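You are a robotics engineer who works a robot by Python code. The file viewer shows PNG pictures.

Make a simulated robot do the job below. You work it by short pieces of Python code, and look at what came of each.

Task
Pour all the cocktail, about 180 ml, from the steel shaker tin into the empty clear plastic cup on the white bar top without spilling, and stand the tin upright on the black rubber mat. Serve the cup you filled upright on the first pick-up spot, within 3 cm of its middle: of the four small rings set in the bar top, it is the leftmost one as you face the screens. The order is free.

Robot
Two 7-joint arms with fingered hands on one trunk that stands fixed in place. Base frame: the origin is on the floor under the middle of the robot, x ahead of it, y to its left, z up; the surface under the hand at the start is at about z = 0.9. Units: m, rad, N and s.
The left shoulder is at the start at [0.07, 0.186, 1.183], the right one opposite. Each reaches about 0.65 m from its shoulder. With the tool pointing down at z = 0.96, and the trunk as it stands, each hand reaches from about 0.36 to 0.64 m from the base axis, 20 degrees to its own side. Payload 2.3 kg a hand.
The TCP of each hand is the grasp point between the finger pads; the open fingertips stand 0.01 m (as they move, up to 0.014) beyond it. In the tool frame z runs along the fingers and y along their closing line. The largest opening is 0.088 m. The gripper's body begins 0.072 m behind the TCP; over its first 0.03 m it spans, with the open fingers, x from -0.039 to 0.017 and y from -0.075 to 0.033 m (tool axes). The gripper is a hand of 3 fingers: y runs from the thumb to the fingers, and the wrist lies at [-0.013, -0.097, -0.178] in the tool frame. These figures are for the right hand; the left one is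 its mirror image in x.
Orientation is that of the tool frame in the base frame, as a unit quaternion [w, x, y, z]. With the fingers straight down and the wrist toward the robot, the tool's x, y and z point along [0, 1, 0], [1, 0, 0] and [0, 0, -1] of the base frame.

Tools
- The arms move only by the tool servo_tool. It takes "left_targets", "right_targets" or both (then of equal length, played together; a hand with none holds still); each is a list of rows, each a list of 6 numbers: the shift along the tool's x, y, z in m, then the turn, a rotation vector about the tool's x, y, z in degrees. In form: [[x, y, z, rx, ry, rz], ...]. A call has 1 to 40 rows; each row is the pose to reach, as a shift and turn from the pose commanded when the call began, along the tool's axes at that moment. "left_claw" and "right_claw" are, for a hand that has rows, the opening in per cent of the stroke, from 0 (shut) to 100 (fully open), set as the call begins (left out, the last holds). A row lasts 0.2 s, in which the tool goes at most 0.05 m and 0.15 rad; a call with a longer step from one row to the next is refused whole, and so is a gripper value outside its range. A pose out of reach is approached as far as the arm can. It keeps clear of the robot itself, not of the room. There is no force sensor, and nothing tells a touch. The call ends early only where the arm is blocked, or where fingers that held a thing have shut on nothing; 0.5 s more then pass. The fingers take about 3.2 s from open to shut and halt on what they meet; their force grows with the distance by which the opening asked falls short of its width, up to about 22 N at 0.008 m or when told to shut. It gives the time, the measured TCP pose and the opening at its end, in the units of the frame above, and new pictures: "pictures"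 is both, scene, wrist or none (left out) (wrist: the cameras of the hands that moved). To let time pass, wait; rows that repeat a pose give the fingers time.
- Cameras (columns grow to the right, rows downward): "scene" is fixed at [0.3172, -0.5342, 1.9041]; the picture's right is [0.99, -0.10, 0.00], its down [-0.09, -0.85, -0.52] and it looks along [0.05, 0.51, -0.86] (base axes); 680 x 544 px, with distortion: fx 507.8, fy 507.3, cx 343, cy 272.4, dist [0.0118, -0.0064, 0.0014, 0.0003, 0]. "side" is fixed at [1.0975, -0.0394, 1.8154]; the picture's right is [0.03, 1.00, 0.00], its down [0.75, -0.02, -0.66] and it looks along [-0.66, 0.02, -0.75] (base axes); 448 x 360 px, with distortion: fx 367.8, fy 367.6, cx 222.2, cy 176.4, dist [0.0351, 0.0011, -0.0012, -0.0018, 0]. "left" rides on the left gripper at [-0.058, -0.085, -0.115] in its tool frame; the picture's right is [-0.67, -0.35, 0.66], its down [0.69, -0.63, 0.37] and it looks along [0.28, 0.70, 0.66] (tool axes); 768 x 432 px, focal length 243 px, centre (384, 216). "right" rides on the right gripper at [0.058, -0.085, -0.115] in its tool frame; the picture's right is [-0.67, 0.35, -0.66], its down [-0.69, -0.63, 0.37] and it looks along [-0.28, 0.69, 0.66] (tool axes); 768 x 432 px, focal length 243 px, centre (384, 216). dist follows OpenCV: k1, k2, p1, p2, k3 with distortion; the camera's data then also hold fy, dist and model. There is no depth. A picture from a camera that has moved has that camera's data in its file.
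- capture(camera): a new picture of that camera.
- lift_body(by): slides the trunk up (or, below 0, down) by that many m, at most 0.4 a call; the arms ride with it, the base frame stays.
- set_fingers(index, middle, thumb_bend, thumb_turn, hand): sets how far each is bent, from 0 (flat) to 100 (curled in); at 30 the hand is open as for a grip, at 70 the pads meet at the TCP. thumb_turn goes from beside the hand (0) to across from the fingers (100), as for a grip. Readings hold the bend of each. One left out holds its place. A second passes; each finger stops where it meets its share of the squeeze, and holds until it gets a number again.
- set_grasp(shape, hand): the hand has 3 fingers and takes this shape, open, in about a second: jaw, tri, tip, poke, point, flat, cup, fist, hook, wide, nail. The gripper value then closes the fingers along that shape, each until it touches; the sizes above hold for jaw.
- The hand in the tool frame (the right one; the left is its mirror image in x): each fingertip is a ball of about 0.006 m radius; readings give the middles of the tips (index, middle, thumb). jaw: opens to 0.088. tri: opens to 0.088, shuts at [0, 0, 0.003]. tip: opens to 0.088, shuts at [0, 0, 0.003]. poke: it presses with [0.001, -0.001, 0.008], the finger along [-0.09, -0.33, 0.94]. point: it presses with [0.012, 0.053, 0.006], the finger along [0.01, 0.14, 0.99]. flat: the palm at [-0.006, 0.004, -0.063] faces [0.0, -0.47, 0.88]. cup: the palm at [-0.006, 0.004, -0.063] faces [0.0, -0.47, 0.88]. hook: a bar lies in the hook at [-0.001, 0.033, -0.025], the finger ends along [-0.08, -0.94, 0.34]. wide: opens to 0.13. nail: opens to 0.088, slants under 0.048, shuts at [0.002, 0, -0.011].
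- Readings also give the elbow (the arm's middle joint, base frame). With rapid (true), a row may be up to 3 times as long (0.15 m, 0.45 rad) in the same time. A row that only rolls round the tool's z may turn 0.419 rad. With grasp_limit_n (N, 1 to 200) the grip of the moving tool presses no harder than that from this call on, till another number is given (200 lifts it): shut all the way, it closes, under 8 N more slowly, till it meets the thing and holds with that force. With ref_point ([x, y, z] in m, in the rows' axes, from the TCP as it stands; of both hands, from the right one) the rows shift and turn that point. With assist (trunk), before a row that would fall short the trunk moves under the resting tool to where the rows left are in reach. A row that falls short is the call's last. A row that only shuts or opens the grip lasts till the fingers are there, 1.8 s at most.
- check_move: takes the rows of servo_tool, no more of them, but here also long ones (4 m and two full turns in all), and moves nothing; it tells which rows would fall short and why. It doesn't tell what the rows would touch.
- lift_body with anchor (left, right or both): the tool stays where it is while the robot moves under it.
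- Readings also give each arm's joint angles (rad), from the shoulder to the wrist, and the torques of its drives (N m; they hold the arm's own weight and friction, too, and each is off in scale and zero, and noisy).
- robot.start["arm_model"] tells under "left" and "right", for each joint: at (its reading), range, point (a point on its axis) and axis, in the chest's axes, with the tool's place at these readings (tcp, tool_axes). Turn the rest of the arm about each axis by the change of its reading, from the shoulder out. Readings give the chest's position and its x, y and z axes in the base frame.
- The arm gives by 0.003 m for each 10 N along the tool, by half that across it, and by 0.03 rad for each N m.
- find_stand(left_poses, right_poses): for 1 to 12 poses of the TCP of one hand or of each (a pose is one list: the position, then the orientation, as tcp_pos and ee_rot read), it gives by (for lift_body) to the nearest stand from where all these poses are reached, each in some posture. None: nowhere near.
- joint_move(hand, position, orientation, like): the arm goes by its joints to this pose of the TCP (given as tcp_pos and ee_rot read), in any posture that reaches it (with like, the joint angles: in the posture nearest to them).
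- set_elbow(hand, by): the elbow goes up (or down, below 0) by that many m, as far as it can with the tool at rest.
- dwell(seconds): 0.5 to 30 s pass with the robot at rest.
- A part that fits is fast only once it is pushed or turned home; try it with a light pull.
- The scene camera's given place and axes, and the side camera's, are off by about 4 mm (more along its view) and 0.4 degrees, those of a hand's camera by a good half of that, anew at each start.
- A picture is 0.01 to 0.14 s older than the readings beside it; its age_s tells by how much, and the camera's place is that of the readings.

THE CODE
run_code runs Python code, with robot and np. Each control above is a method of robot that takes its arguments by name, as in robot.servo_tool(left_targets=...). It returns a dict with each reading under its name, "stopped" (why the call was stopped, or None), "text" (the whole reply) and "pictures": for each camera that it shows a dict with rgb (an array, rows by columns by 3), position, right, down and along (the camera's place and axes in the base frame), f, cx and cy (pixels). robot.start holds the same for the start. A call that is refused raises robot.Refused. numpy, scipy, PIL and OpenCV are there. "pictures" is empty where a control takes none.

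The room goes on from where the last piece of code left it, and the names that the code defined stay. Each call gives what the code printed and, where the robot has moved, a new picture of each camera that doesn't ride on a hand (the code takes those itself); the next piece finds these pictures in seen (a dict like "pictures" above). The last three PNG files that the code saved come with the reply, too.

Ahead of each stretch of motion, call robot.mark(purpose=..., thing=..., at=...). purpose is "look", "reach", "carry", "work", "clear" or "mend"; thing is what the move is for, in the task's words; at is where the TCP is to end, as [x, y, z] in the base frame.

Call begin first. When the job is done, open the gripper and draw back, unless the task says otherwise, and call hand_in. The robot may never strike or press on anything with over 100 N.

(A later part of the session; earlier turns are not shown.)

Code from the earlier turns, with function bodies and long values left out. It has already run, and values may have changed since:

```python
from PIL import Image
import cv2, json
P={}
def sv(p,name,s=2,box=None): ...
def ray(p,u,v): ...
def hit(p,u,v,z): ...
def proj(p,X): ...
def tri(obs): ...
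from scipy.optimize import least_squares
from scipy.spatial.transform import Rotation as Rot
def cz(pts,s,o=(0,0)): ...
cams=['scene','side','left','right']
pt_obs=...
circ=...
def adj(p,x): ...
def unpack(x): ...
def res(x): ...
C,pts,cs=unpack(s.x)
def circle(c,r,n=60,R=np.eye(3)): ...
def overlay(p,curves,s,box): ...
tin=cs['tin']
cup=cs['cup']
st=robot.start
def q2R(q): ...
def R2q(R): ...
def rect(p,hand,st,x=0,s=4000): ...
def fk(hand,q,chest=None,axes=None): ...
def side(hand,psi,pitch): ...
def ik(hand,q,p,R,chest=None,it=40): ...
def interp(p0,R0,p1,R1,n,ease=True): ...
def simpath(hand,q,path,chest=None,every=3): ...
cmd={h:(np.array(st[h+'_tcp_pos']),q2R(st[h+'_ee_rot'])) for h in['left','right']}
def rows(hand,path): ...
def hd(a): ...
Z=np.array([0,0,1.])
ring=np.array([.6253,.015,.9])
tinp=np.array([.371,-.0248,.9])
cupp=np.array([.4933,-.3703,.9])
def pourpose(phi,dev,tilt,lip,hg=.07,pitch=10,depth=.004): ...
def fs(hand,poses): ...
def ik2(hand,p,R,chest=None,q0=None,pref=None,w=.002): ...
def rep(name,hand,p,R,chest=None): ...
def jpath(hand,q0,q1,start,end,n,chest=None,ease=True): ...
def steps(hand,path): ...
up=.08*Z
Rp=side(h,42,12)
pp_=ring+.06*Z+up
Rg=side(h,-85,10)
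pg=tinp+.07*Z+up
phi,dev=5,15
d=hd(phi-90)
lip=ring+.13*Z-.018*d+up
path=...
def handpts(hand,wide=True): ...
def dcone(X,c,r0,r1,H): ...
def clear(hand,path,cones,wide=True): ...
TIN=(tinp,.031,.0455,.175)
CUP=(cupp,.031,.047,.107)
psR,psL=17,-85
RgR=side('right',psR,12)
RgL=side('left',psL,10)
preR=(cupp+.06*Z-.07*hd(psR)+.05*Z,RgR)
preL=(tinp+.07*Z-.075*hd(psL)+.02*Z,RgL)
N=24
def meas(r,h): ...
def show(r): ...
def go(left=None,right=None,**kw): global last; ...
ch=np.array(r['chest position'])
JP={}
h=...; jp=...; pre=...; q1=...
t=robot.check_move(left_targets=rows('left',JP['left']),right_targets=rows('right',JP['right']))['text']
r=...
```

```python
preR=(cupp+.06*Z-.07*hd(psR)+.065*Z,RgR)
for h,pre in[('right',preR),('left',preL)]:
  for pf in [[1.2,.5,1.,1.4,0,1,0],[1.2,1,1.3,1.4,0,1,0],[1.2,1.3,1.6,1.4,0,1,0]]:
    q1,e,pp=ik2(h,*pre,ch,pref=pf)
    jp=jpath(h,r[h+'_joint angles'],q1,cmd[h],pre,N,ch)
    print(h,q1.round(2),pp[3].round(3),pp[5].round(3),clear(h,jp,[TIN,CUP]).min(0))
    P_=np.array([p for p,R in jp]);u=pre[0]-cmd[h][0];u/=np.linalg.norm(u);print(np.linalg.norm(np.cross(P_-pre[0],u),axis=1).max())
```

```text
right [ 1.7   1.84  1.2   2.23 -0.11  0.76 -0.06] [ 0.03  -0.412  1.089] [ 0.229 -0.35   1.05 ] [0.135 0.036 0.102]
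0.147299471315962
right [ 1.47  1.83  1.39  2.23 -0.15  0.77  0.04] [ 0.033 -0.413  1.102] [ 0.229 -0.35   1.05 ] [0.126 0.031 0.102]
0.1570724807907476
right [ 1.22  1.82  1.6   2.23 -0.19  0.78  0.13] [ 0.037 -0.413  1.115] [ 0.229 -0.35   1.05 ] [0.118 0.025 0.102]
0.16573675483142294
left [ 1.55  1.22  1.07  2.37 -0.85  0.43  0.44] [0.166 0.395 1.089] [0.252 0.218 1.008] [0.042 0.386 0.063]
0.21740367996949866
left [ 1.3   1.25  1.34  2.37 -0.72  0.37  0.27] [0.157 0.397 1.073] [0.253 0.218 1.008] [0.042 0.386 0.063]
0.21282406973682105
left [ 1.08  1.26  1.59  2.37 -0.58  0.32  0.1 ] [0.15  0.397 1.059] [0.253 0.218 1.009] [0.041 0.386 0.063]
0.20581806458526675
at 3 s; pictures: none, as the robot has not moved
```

```python
preR=(cupp+.06*Z-.07*hd(psR)+.095*Z,RgR)
q1,e,pp=ik2('right',*preR,ch,pref=[1.2,1,1.3,1.4,0,1,0]);print(q1)
robot.mark(purpose='reach',thing='empty clear plastic cup',at=[.497,-.369,.96])
r=robot.joint_move(hand='right',position=list(map(float,preR[0])),orientation=R2q(preR[1]),like=list(map(float,q1)))
cmd['right']=preR;show(r)
robot.mark(purpose='reach',thing='steel shaker tin',at=[.371,-.029,.97])
t=robot.check_move(left_targets=rows('left',JP['left']))['text'];print(t)
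if 'short' not in t:
    r=go(JP['left'],pictures='wrist');print(r['text'])
    PL=r['pictures']['left'];PR=robot.capture(camera='right')['pictures']['right']
    sv(PL,'left.png');sv(PR,'right.png')
```

```text
[ 1.59549935  1.85616047  1.43721843  2.25785148  0.08209266  0.76338641
 -0.18522973]
t 7.0 stopped None chest [0.0033, -0.0011, 1.1042]
left [0.3892 0.1335 1.2522] dp [-0.0001  0.0004  0.    ] dR [0. 0. 0.] w 0.1301 [13.0, 15.0, 0.0, 100.0] [[-0.0052, 0.0696, -0.012], [0.0094, 0.071, -0.0107], [-0.0005, -0.0708, -0.0129]] 
  q [2.644, 0.442, 1.396, 1.136, 1.915, 1.744, -2.45] elb [0.1749, 0.2601, 1.2885] tq [4.33, -0.07, 1.47, -1.75, -0.21, -0.36, 0.07]
right [ 0.4265 -0.3922  1.0557] dp [ 0.0001 -0.0014  0.0007] dR [ 0.02 -0.09  0.17] w 0.1291 [13.0, 15.0, 0.0, 100.0] [[0.0048, 0.0699, -0.0123], [-0.0089, 0.0718, -0.0123], [0.0002, -0.0709, -0.0132]] 
  q [1.614, 1.874, 1.428, 2.278, 0.087, 0.763, -0.199] elb [0.0281, -0.4097, 1.0948] tq [2.33, -0.03, 3.86, 0.11, -0.26, -0.14, 0.01]
every row is in reach
left fingertips at the last pose, as now bent (base frame): [[0.432, 0.068, 0.997], [0.433, 0.069, 0.983], [0.292, 0.057, 0.992]]
t 12.5 stopped None chest [0.0027, -0.0014, 1.1025]
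left [0.3635 0.0491 0.9893] dp [-0.001  -0.0008 -0.0007] dR [-0.01  0.02  0.07] w 0.1301 [13.0, 15.0, 0.0, 100.0] [[-0.0052, 0.0696, -0.012], [0.0094, 0.071, -0.0107], [-0.0005, -0.0708, -0.0129]] 
  q [1.419, 1.253, 1.206, 2.393, -0.784, 0.408, 0.342] elb [0.1628, 0.3981, 1.0827] tq [3.23, 1.34, 2.63, 0.26, -0.28, 0.16, 0.08]
right [ 0.4266 -0.3919  1.0553] dp [ 0.0002 -0.0011  0.0003] dR [ 0.02 -0.09  0.17] w 0.1291 [13.0, 15.0, 0.0, 100.0] [[0.0048, 0.0699, -0.0123], [-0.0089, 0.0718, -0.0123], [0.0002, -0.0709, -0.0132]] 
  q [1.614, 1.874, 1.429, 2.274, 0.091, 0.759, -0.201] elb [0.0235, -0.4107, 1.0972] tq [2.06, 0.31, 3.79, 0.36, -0.26, -0.09, 0.01]
time: 12.5
left_tcp_pos: [0.3635, 0.0491, 0.9893]
left_ee_rot: [0.474, 0.517, 0.565, -0.434]
left_gripper_width: 0.1301
left_shape: wide
left_bend: [13.0, 15.0, 0.0, 100.0]
left_fingertips: [[-0.0052, 0.0696, -0.012], [0.0094, 0.071, -0.0107], [-0.0005, -0.0708, -0.0129]]
left_joint angles: [1.419, 1.253, 1.206, 2.393, -0.784, 0.408, 0.342]
left_joint torques: [3.23, 1.34, 2.63, 0.26, -0.28, 0.16, 0.08]
left_elbow: [0.1628, 0.3981, 1.0827]
right_tcp_pos: [0.4266, -0.3919, 1.0553]
right_ee_rot: [-0.094, 0.768, 0.116, 0.623]
right_gripper_width: 0.1291
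right_shape: wide
right_bend: [13.0, 15.0, 0.0, 100.0]
right_fingertips: [[0.0048, 0.0699, -0.0123], [-0.0089, 0.0718, -0.0123], [0.0002, -0.0709, -0.0132]]
right_joint angles: [1.614, 1.874, 1.429, 2.274, 0.091, 0.759, -0.201]
right_joint torques: [2.06, 0.31, 3.79, 0.36, -0.26, -0.09, 0.01]
right_elbow: [0.0235, -0.4107, 1.0972]
left joints allow a turn about the tool's z of: [5.585, -1.047]
trunk travel left (down, up): [-0.661, 0.179]
chest position: [0.0027, -0.0014, 1.1025]
chest axes: [[1.0, 0.0, -0.0027], [0.0, 1.0, 0.001], [0.0027, -0.001, 1.0]]
at 12 s; pictures: scene, side, left.png, right.png
```

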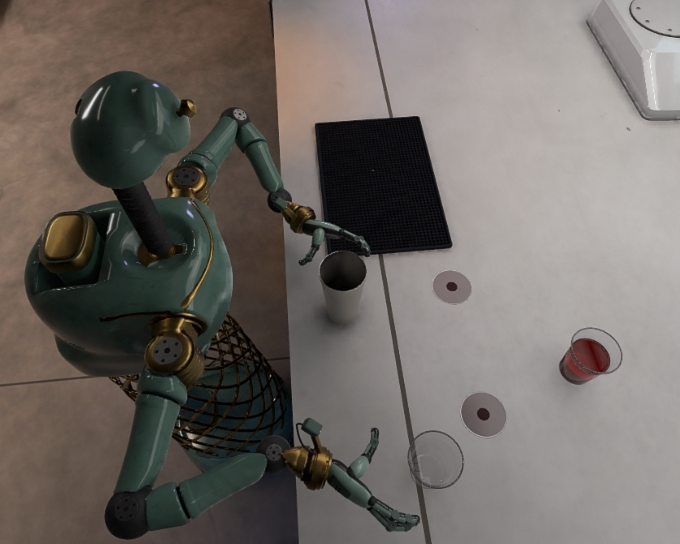

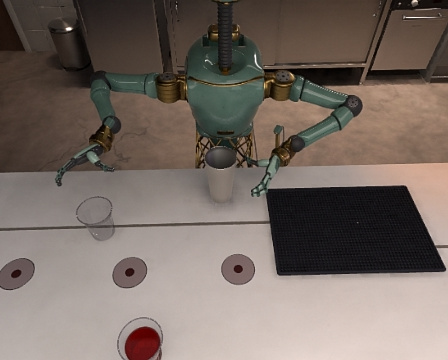

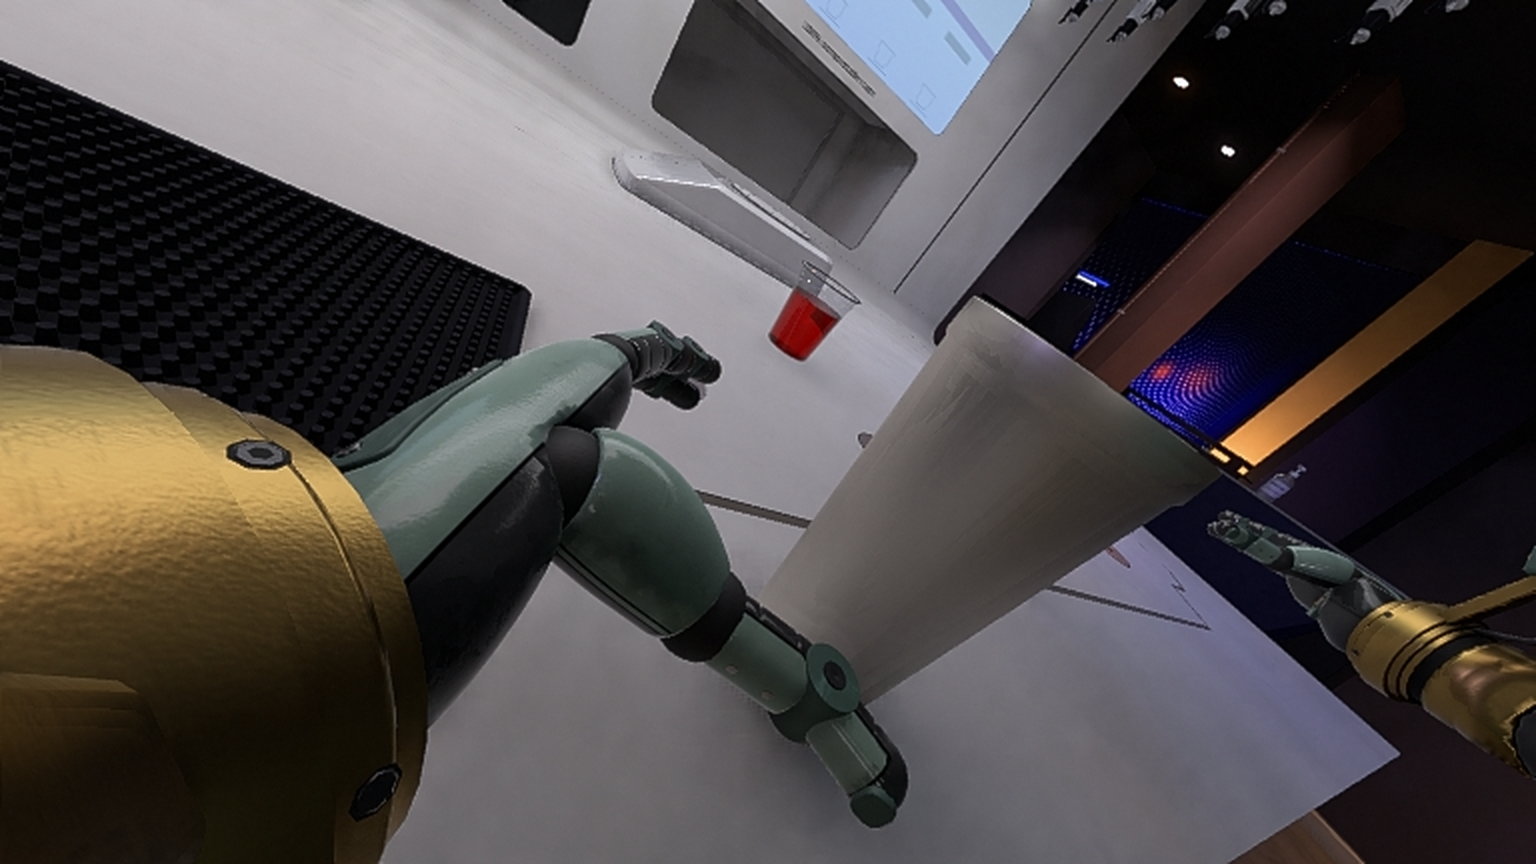

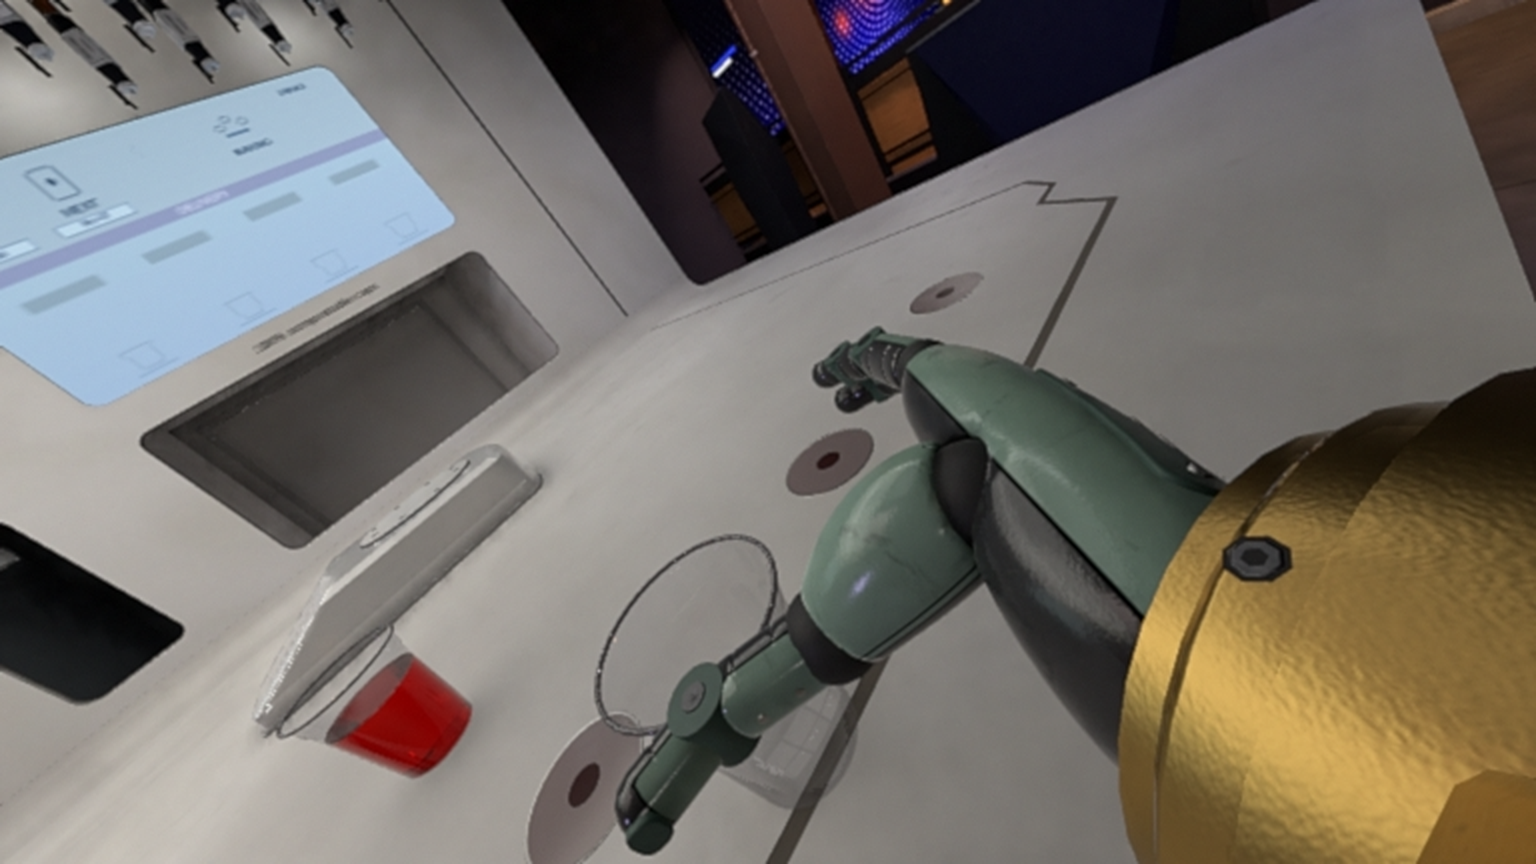

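```python
def cone(c,r0,r1,H,hs,R=np.eye(3)):
    return [circle(np.array(c)+R@(Z*h),r0+(r1-r0)*h/H,90,R) for h in hs]
Image.fromarray(overlay(PL,cone(*TIN,[0,.04,.07,.11,.15,.175]),4,(340,110,660,420))).save('a.png')
Image.fromarray(overlay(PR,cone(cupp,.031,.046,.107,[0,.107]),6,(250,240,460,432))).save('b.png')
sv(PL,'c.png',12,(365,115,445,195))
```

```text
at 12 s; pictures: a.png, b.png, c.png
```

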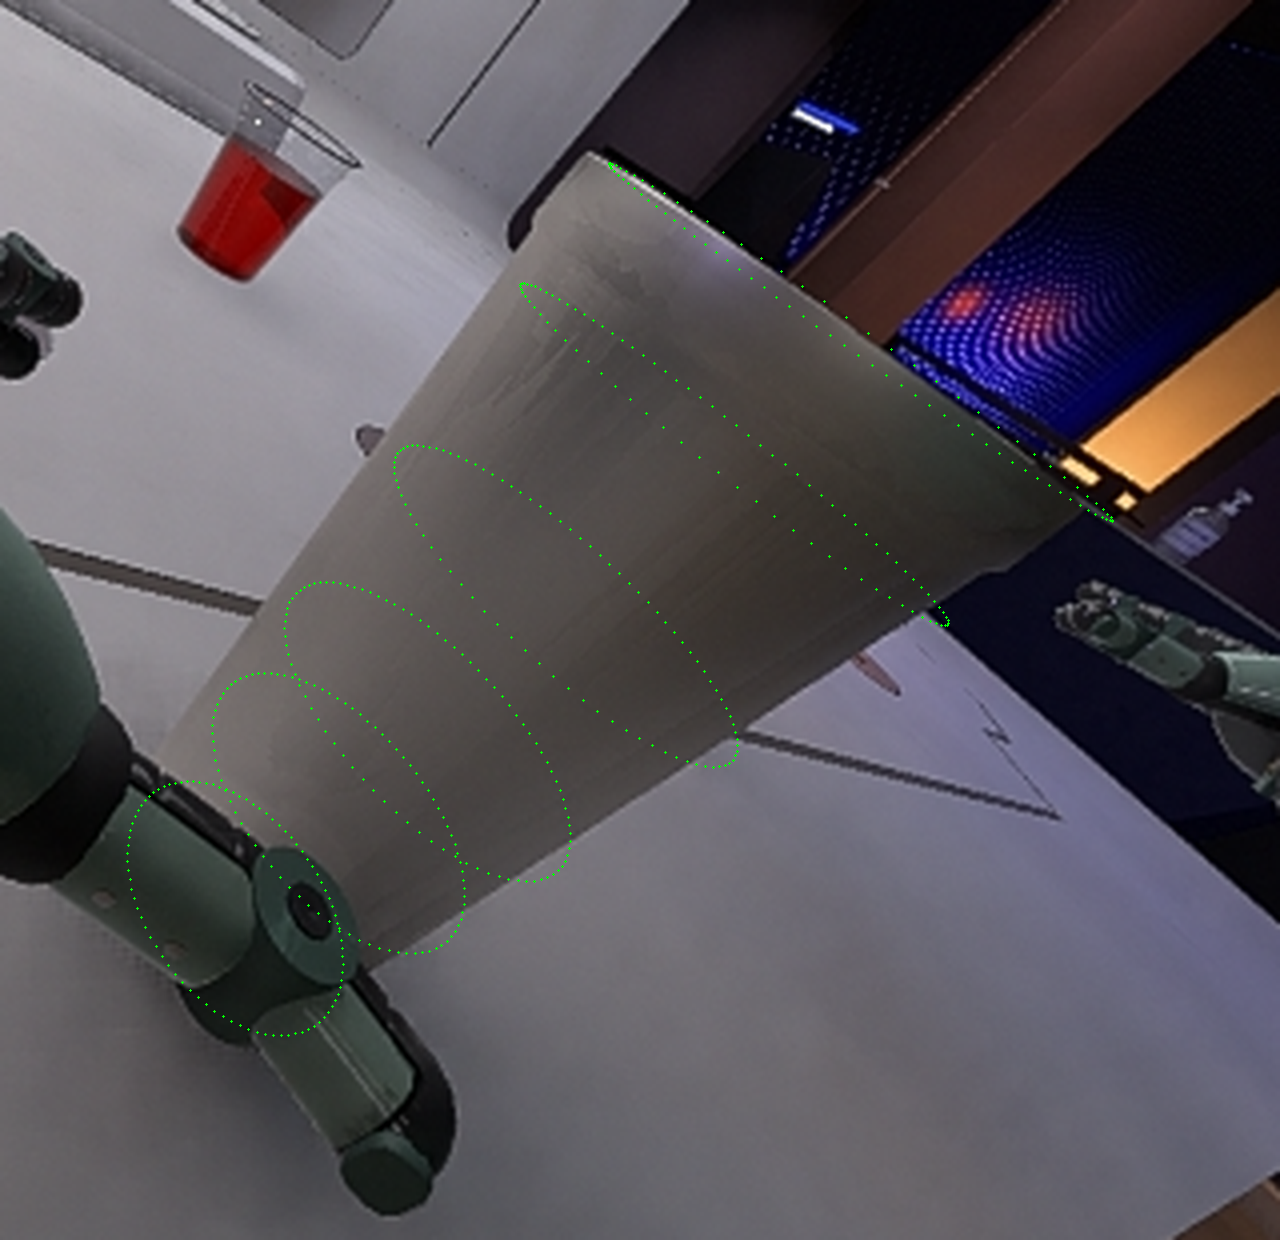

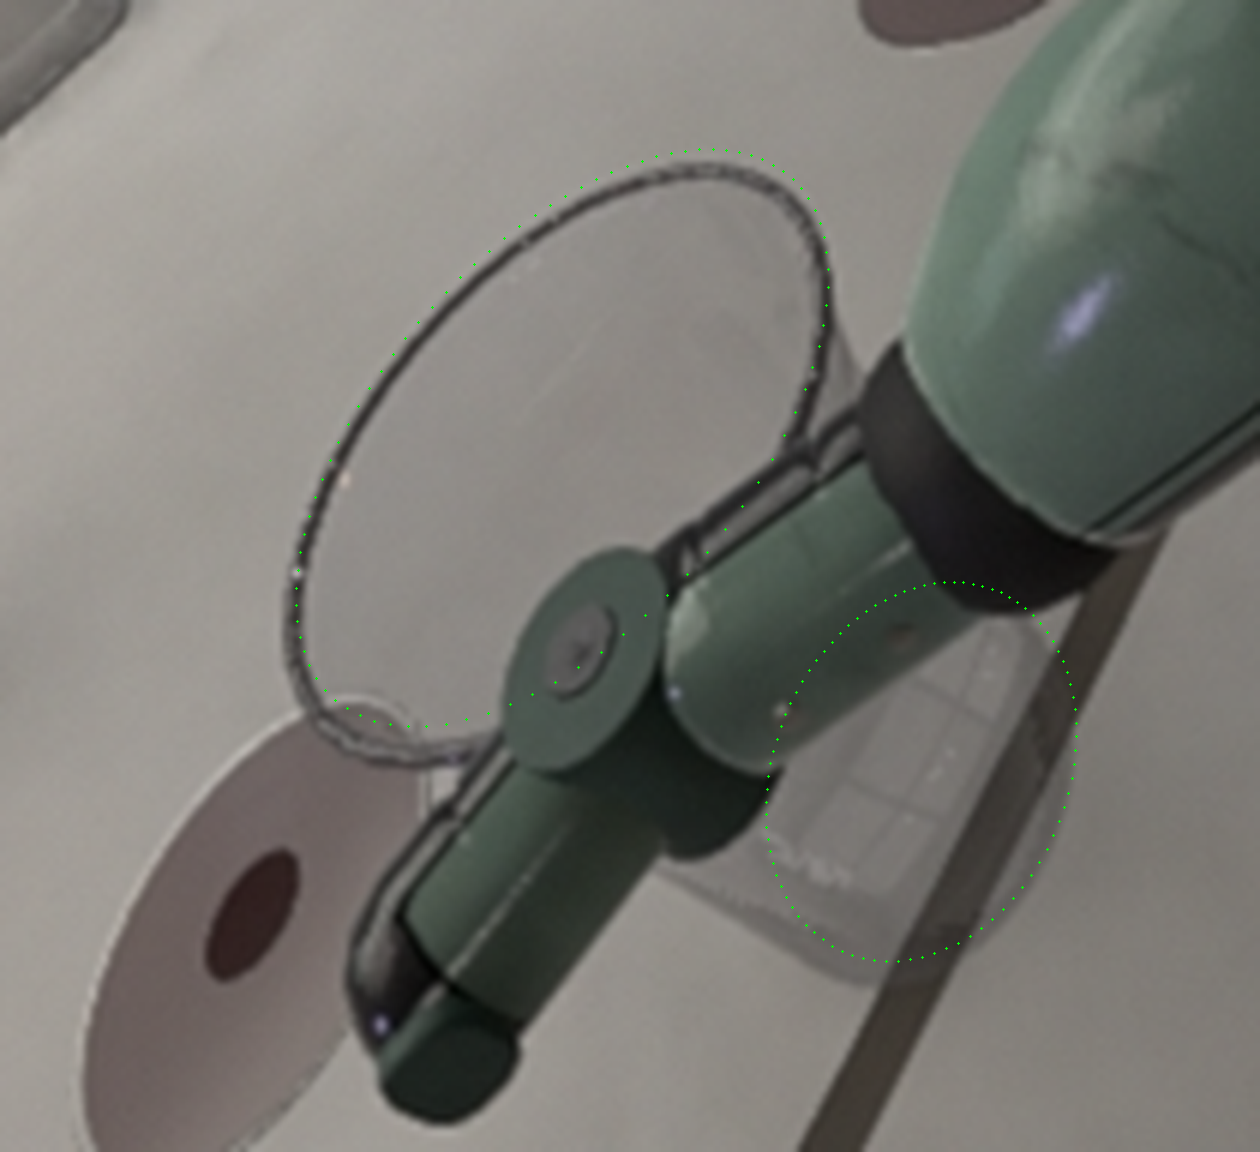

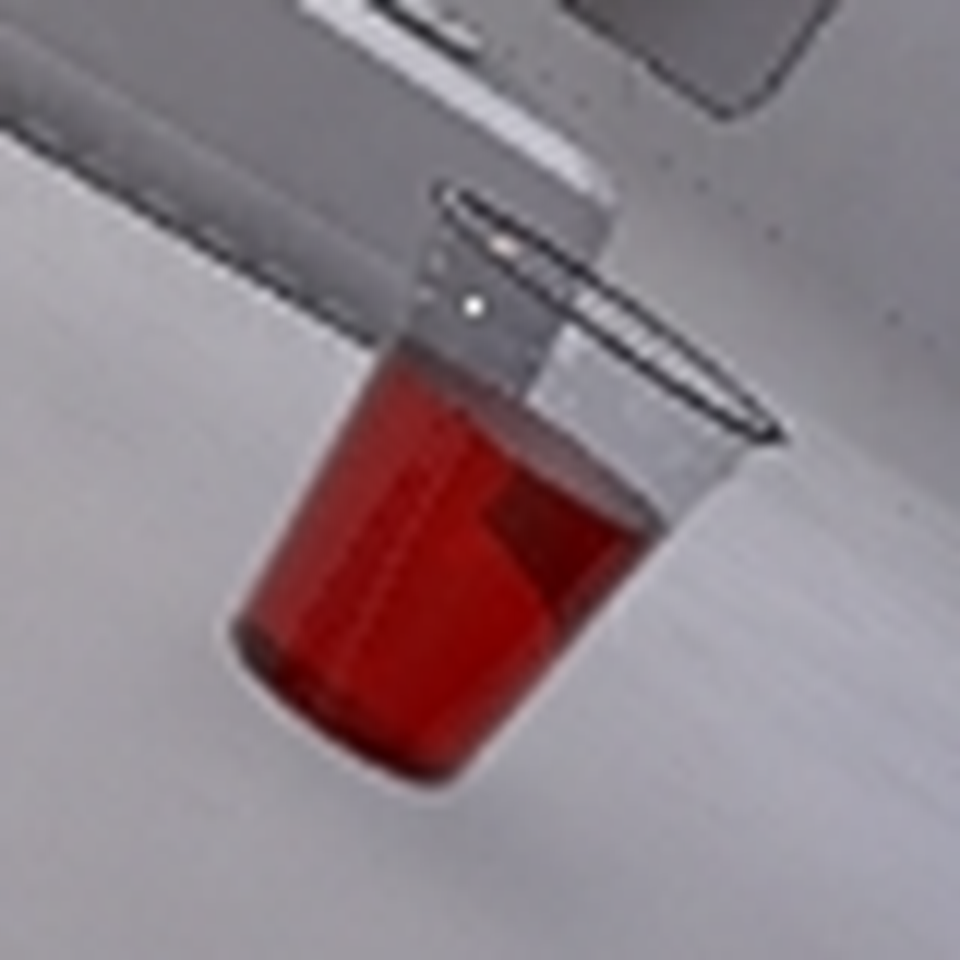

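```python
def adjc(p,x):
    B=np.c_[p['right'],p['down'],p['along']]
    return adj(p,np.r_[B@x[:3],B@x[3:]])
views={'scene':(P['scene'],0),'side':(P['side'],1),'left':(P['left'],2),'right':(P['right'],3),'L2':(PL,2),'R2':(PR,3)}
pt_obs['r2']['R2']=cz([253,914],6,(250,240))
pt_obs['m1']['L2']=cz([531,290],2)
pt_obs['r3']={'side':cz([48,820],3),'R2':cz([828,461],2)}
pt_obs['r4']={'right':cz([898,698],2),'R2':cz([946,293],2)}
circ['cup']['R2']=cz([(297,573),(335,470),(420,338),(525,240),(630,185),(710,170),(790,200),(826,290),(815,385),(410,758),(318,720),(291,640)],6,(250,240))
pn=list(pt_obs)
sil=cz([(160,752),(260,612),(372,455),(505,268),(372,968),(738,733),(922,611)],4,(340,110))
def tang(p,uv,c,r0,k):
    o,r=ray(p,*uv);t=np.linspace(.05,.4,1400);X=o+t[:,None]*r
    return (np.linalg.norm(X[:,:2]-c[:2],axis=1)-(r0+k*(X[:,2]-.9))).min()
def unpack(x):
    C={c:adjc(p,x[6*i:6*i+6]) for c,(p,i) in views.items()}
    pts={n:x[34+3*i:37+3*i] for i,n in enumerate(pn)}
    return C,pts,{'tin':x[24:28],'cup':x[28:32]}
def res(x):
    C,pts,cs=unpack(x);r=[]
    for i in range(4):
        k=1 if i<2 else .55
        r+=list(x[6*i:6*i+3]/(.003*k))+list(x[6*i+3:6*i+6]/(.005*k))
    for n in pn:
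        for c,uv in pt_obs[n].items(): r+=list((proj(C[c],pts[n])[0]-uv)/(.6 if n[0]=='r' else 1.2))
    for n in['r2','r3','r4']:r.append((pts['r1'][2]-pts[n][2])/.0003)
    for n in cs:
        for c,U in circ[n].items():
            for uv in U:
                h=hit(C[c],*uv,cs[n][2]); d=np.linalg.norm(h-C[c]['position'])
                r.append((np.linalg.norm(h[:2]-cs[n][:2])-cs[n][3])/(d/C[c]['f']*.9))
    for uv in sil:r.append(tang(C['L2'],uv,cs['tin'],x[32],x[33])/.0007)
    return np.array(r)
x0=np.r_[np.zeros(24),tin,cup,.031,.08,pts['r1'],pts['r2'],pts['m1'],pts['m2'],.625,-.57,.9,.625,-.87,.9]
s=least_squares(res,x0,x_scale=.003);XB=s.x
C,pts,cs=unpack(s.x);print(s.cost,len(s.fun),pts,cs,s.x[32:34],s.x[:24].reshape(4,6).round(4))
print(np.sqrt(np.diag(np.linalg.inv(s.jac.T@s.jac)))[24:37].round(4))
```

```text
8.32850179159072 140 {'r1': array([0.62592579, 0.01667218, 0.89912424]), 'r2': array([ 0.62533004, -0.27586503,  0.89910978]), 'm1': array([0.64720096, 0.12053084, 0.90661142]), 'm2': array([0.35344965, 0.12152531, 0.90541135]), 'r3': array([ 0.6173104 , -0.57502848,  0.8991348 ]), 'r4': array([ 0.62502656, -0.8766364 ,  0.89911235])} {'tin': array([ 0.3713533 , -0.02335601,  1.07393076,  0.04555118]), 'cup': array([ 0.49384575, -0.36918336,  1.00576605,  0.04620453])} [0.03108941 0.0835503 ] [[ 0.0004 -0.001   0.0009  0.0052  0.0013 -0.003 ]
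 [-0.0005  0.0005 -0.0011 -0.0009 -0.0018 -0.0016]
 [ 0.0012  0.002  -0.0004 -0.0015  0.0006  0.0014]
 [-0.     -0.0017  0.0005  0.0008  0.0006  0.0012]]
[0.0011 0.0009 0.0016 0.0004 0.0013 0.0009 0.0013 0.0003 0.0006 0.0052
 0.0017 0.0011 0.0015]
at 12 s; pictures: none, as the robot has not moved
```

```python
tinp=np.array([.3714,-.0234,.8995]);cupp=np.array([.4938,-.3692,.8995]);ring=np.array([.6256,.0165,.8995])
TIN=(tinp,.031,.0455,.175);CUP=(cupp,.031,.047,.107)
def bez(P_,R0,R1,n,e=1.):
    rv=Rot.from_matrix(R1@R0.T).as_rotvec();o=[]
    for i in range(1,n+1):
        s=i/n;s=(1-e)*s+e*s*s*(3-2*s);Q=[np.array(p,float) for p in P_]
        while len(Q)>1:Q=[a*(1-s)+b*s for a,b in zip(Q,Q[1:])]
        o.append((Q[0],Rot.from_rotvec(rv*s).as_matrix()@R0))
    return o
hgL,hgR=.068,.058
gL=tinp+hgL*Z+.006*hd(psL);gR=cupp+hgR*Z+.005*hd(psR)
pl=bez([preL[0],gL-.04*hd(psL)+.003*Z,gL],RgL,RgL,9)
pr=bez([preR[0],gR-.065*hd(psR)+.01*Z,gR],RgR,RgR,9)
print(clear('left',pl,[TIN]).T,clear('right',pr,[CUP]).T)
t=robot.check_move(left_targets=rows('left',pl),right_targets=rows('right',pr))['text'];print(t)
if 'short' not in t:
    robot.mark(purpose='reach',thing='steel shaker tin (left hand) and empty clear plastic cup (right hand)',at=list(map(float,gL)))
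    r=go(pl,pr,left_claw=85,right_claw=85,pictures='wrist')
    sv(r['pictures']['left'],'left.png');sv(r['pictures']['right'],'right.png')
    sv(robot.capture(camera='scene')['pictures']['scene'],'a.png',4,(270,200,520,540))
```

```text
[[0.06  0.055 0.049 0.041 0.032 0.022 0.013 0.008 0.006]
 [0.061 0.058 0.054 0.049 0.045 0.043 0.041 0.04  0.04 ]] [[0.066 0.057 0.047 0.04  0.034 0.025 0.013 0.005 0.002]
 [0.126 0.111 0.092 0.072 0.056 0.045 0.038 0.035 0.034]]
every row is in reach
left fingertips at the last pose, as now bent (base frame): [[0.44, -0.012, 0.975], [0.441, -0.01, 0.961], [0.299, -0.023, 0.97]]
right fingertips at the last pose, as now bent (base frame): [[0.509, -0.438, 0.965], [0.506, -0.44, 0.951], [0.466, -0.304, 0.96]]
t 15.5 stopped None chest [0.0035, -0.0017, 1.1034]
left [ 0.3701 -0.0284  0.9682] dp [-0.0018  0.001   0.0007] dR [-0.01  0.02  0.07] w 0.1099 [22.0, 22.0, 0.0, 100.0] [[-0.0049, 0.061, -0.0049], [0.0091, 0.0612, -0.0022], [0.0001, -0.0611, -0.005]] 
  q [1.34, 0.831, 1.199, 2.297, -0.606, 0.737, 0.166] elb [0.2322, 0.3395, 1.0574] tq [4.47, 0.49, 2.19, 0.61, -0.46, 0.15, 0.0]
right [ 0.4996 -0.3671  0.9576] dp [0.001  0.0006 0.0001] dR [ 0.02 -0.09  0.17] w 0.1095 [22.0, 23.0, 0.0, 100.0] [[0.0052, 0.0605, -0.0042], [-0.0093, 0.0615, -0.0033], [0.0004, -0.0622, -0.0051]] 
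  q [1.557, 1.375, 1.04, 1.904, -0.379, 0.941, 0.389] elb [0.1347, -0.4051, 1.0933] tq [4.94, 0.47, 3.5, 0.11, -0.27, 0.32, 0.03]
at 16 s; pictures: scene, side, left.png, right.png, a.png
```

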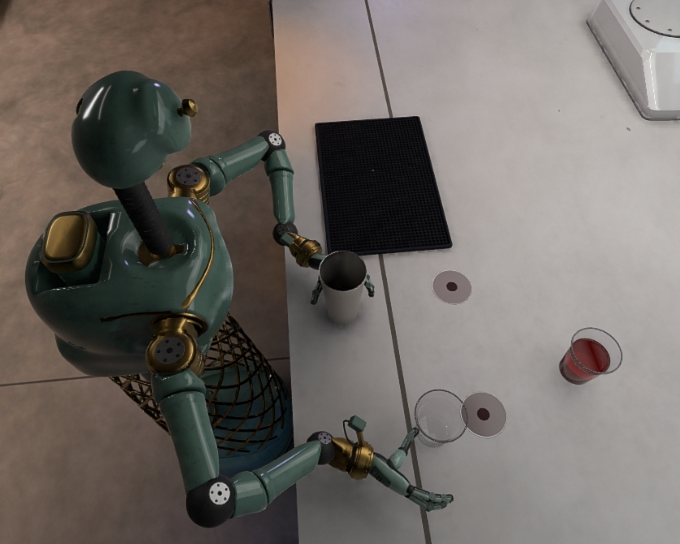

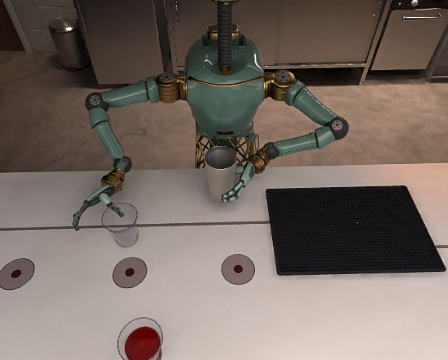

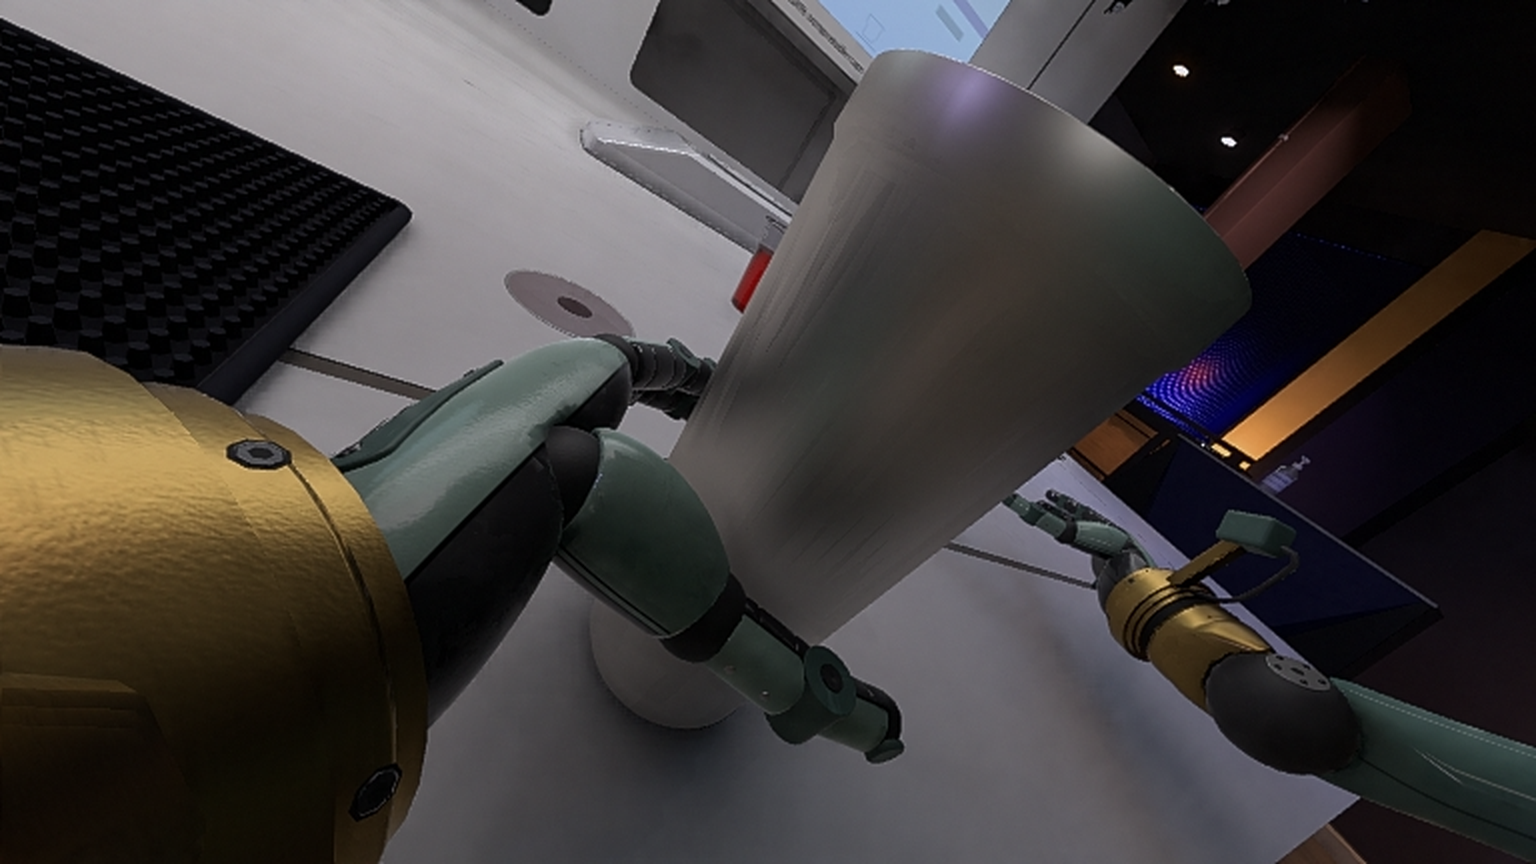

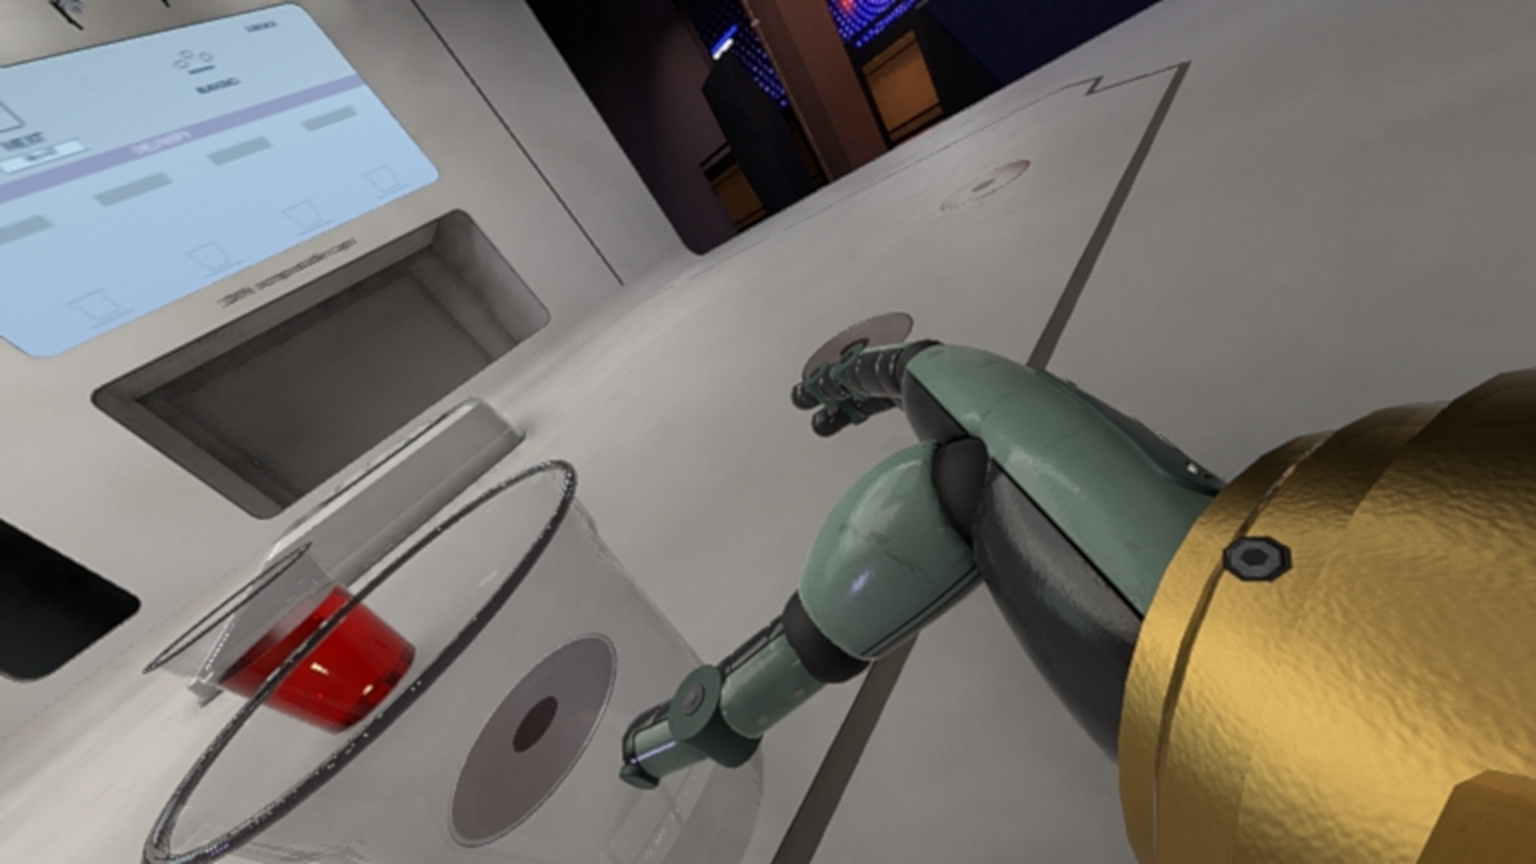

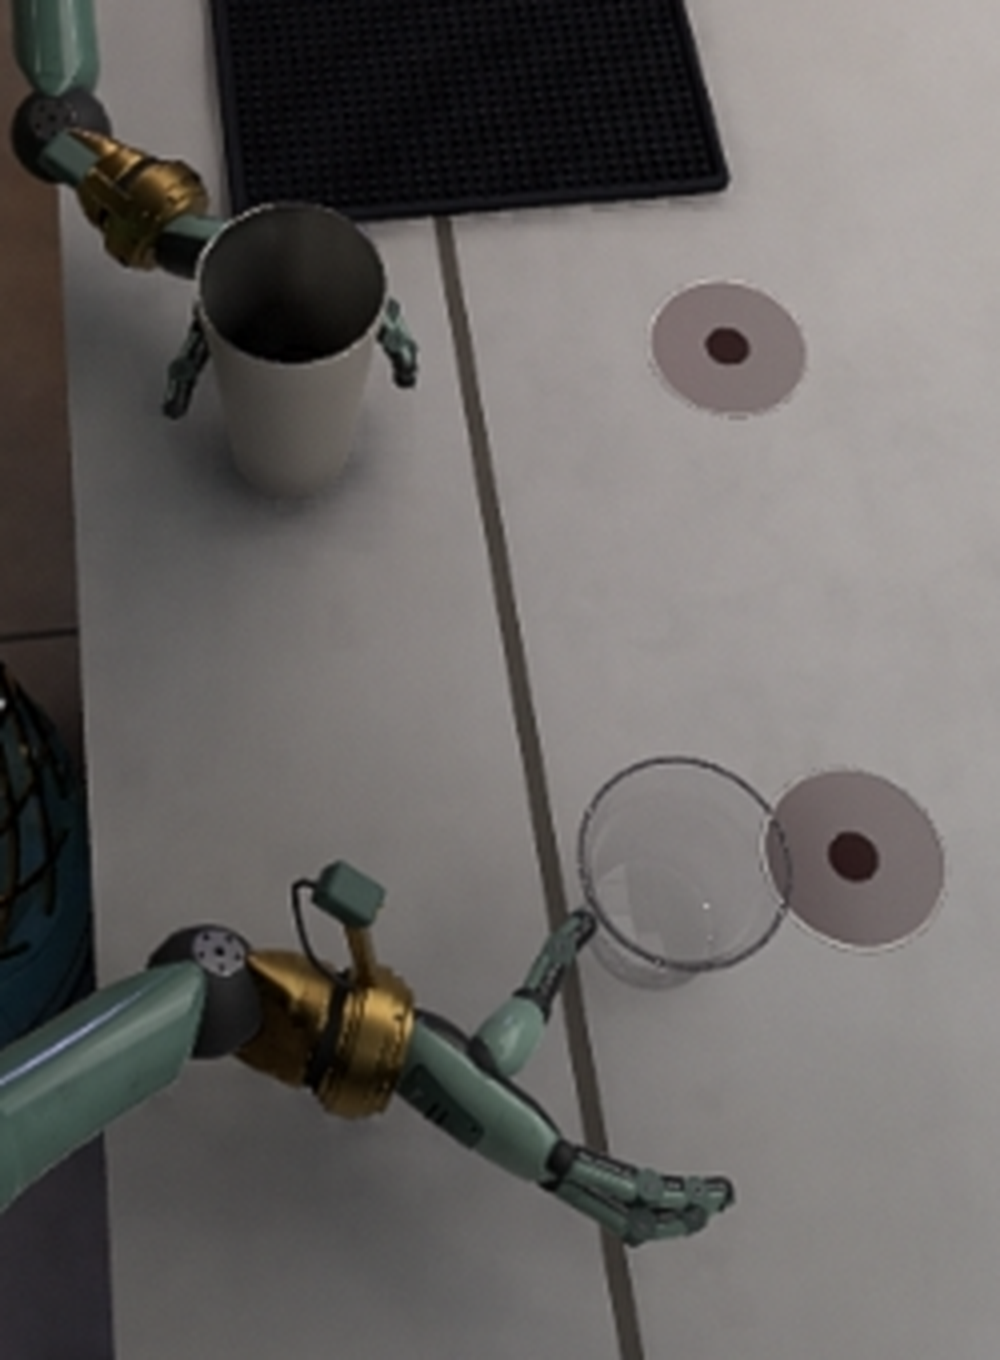

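```python
def cam(name):
    i=cams.index(name);return adjc(robot.capture(camera=name)['pictures'][name],XB[6*i:6*i+6])
S,D,L,Rr=[cam(c) for c in cams]
def fitrim(obs,x0):
    def f(x):
        return [np.linalg.norm(hit(p,*uv,x[2])[:2]-x[:2])-x[3] for p,U in obs for uv in U]
    s=least_squares(f,x0);return s.x.round(4),np.abs(s.fun).max()
o=[(S,cz([(582,855),(612,785),(677,759),(755,793),(789,872),(765,940),(697,969),(620,940)],4,(270,200)))]
print(fitrim(o+[(Rr,cz([(570,475),(500,600),(400,700),(280,805),(165,835),(250,700),(350,600),(480,497)],2))],[.52,-.29,1.006,.046]))
def rect2(p,pose,x=0,s=6000,extra=[]):
    ys=np.arange(-.1,.1,1/s);zs=np.arange(-.12,.06,1/s)
    Y,Z_=np.meshgrid(ys,zs)
    X=np.c_[np.full(Y.size,x),Y.ravel(),Z_.ravel()]@pose[1].T+pose[0]
    uv=proj(p,X).reshape(*Y.shape,2).astype('float32')
    im=cv2.remap(np.asarray(p['rgb']).astype('uint8'),uv[...,0],uv[...,1],cv2.INTER_CUBIC)
    for y in np.arange(-.1,.1,.02):
        u=int((y+.1)*s);cv2.line(im,(u,0),(u,im.shape[0]),(255,255,0),1);cv2.putText(im,'%.2f'%y,(u+2,14),0,.45,(255,0,0))
    for z in np.arange(-.12,.06,.02):
        v=int((z+.12)*s);cv2.line(im,(0,v),(im.shape[1],v),(255,255,0),1);cv2.putText(im,'%.2f'%z,(2,v-2),0,.45,(255,0,0))
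    for y,z,r_ in extra:cv2.circle(im,(int((y+.1)*s),int((z+.12)*s)),int(r_*s),(0,255,0),1)
    return im
Image.fromarray(rect2(S,meas(r,'right'),.008,extra=[(0,-.0075,.040)])).save('a.png')
Image.fromarray(overlay(L,cone(*TIN,[0,.04,.07,.11,.15,.175]),3,(260,0,660,400))).save('b.png')
print(r['text'])
```

```text
(array([ 0.5175, -0.2992,  1.0075,  0.0463]), np.float64(0.0027633961583902397))
time: 15.5
left_tcp_pos: [0.3701, -0.0284, 0.9682]
left_ee_rot: [0.474, 0.517, 0.565, -0.434]
left_gripper_width: 0.1099
left_shape: wide
left_bend: [22.0, 22.0, 0.0, 100.0]
left_fingertips: [[-0.0049, 0.061, -0.0049], [0.0091, 0.0612, -0.0022], [0.0001, -0.0611, -0.005]]
left_joint angles: [1.34, 0.831, 1.199, 2.297, -0.606, 0.737, 0.166]
left_joint torques: [4.47, 0.49, 2.19, 0.61, -0.46, 0.15, 0.0]
left_elbow: [0.2322, 0.3395, 1.0574]
right_tcp_pos: [0.4996, -0.3671, 0.9576]
right_ee_rot: [-0.094, 0.768, 0.116, 0.623]
right_gripper_width: 0.1095
right_shape: wide
right_bend: [22.0, 23.0, 0.0, 100.0]
right_fingertips: [[0.0052, 0.0605, -0.0042], [-0.0093, 0.0615, -0.0033], [0.0004, -0.0622, -0.0051]]
right_joint angles: [1.557, 1.375, 1.04, 1.904, -0.379, 0.941, 0.389]
right_joint torques: [4.94, 0.47, 3.5, 0.11, -0.27, 0.32, 0.03]
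right_elbow: [0.1347, -0.4051, 1.0933]
left joints allow a turn about the tool's z of: [5.585, -1.222]
right joints allow a turn about the tool's z of: [2.967, -2.269]
trunk travel left (down, up): [-0.661, 0.179]
chest position: [0.0035, -0.0017, 1.1034]
chest axes: [[1.0, 0.0, -0.0039], [0.0, 1.0, 0.0014], [0.0039, -0.0014, 1.0]]
at 16 s; pictures: a.png, b.png
```

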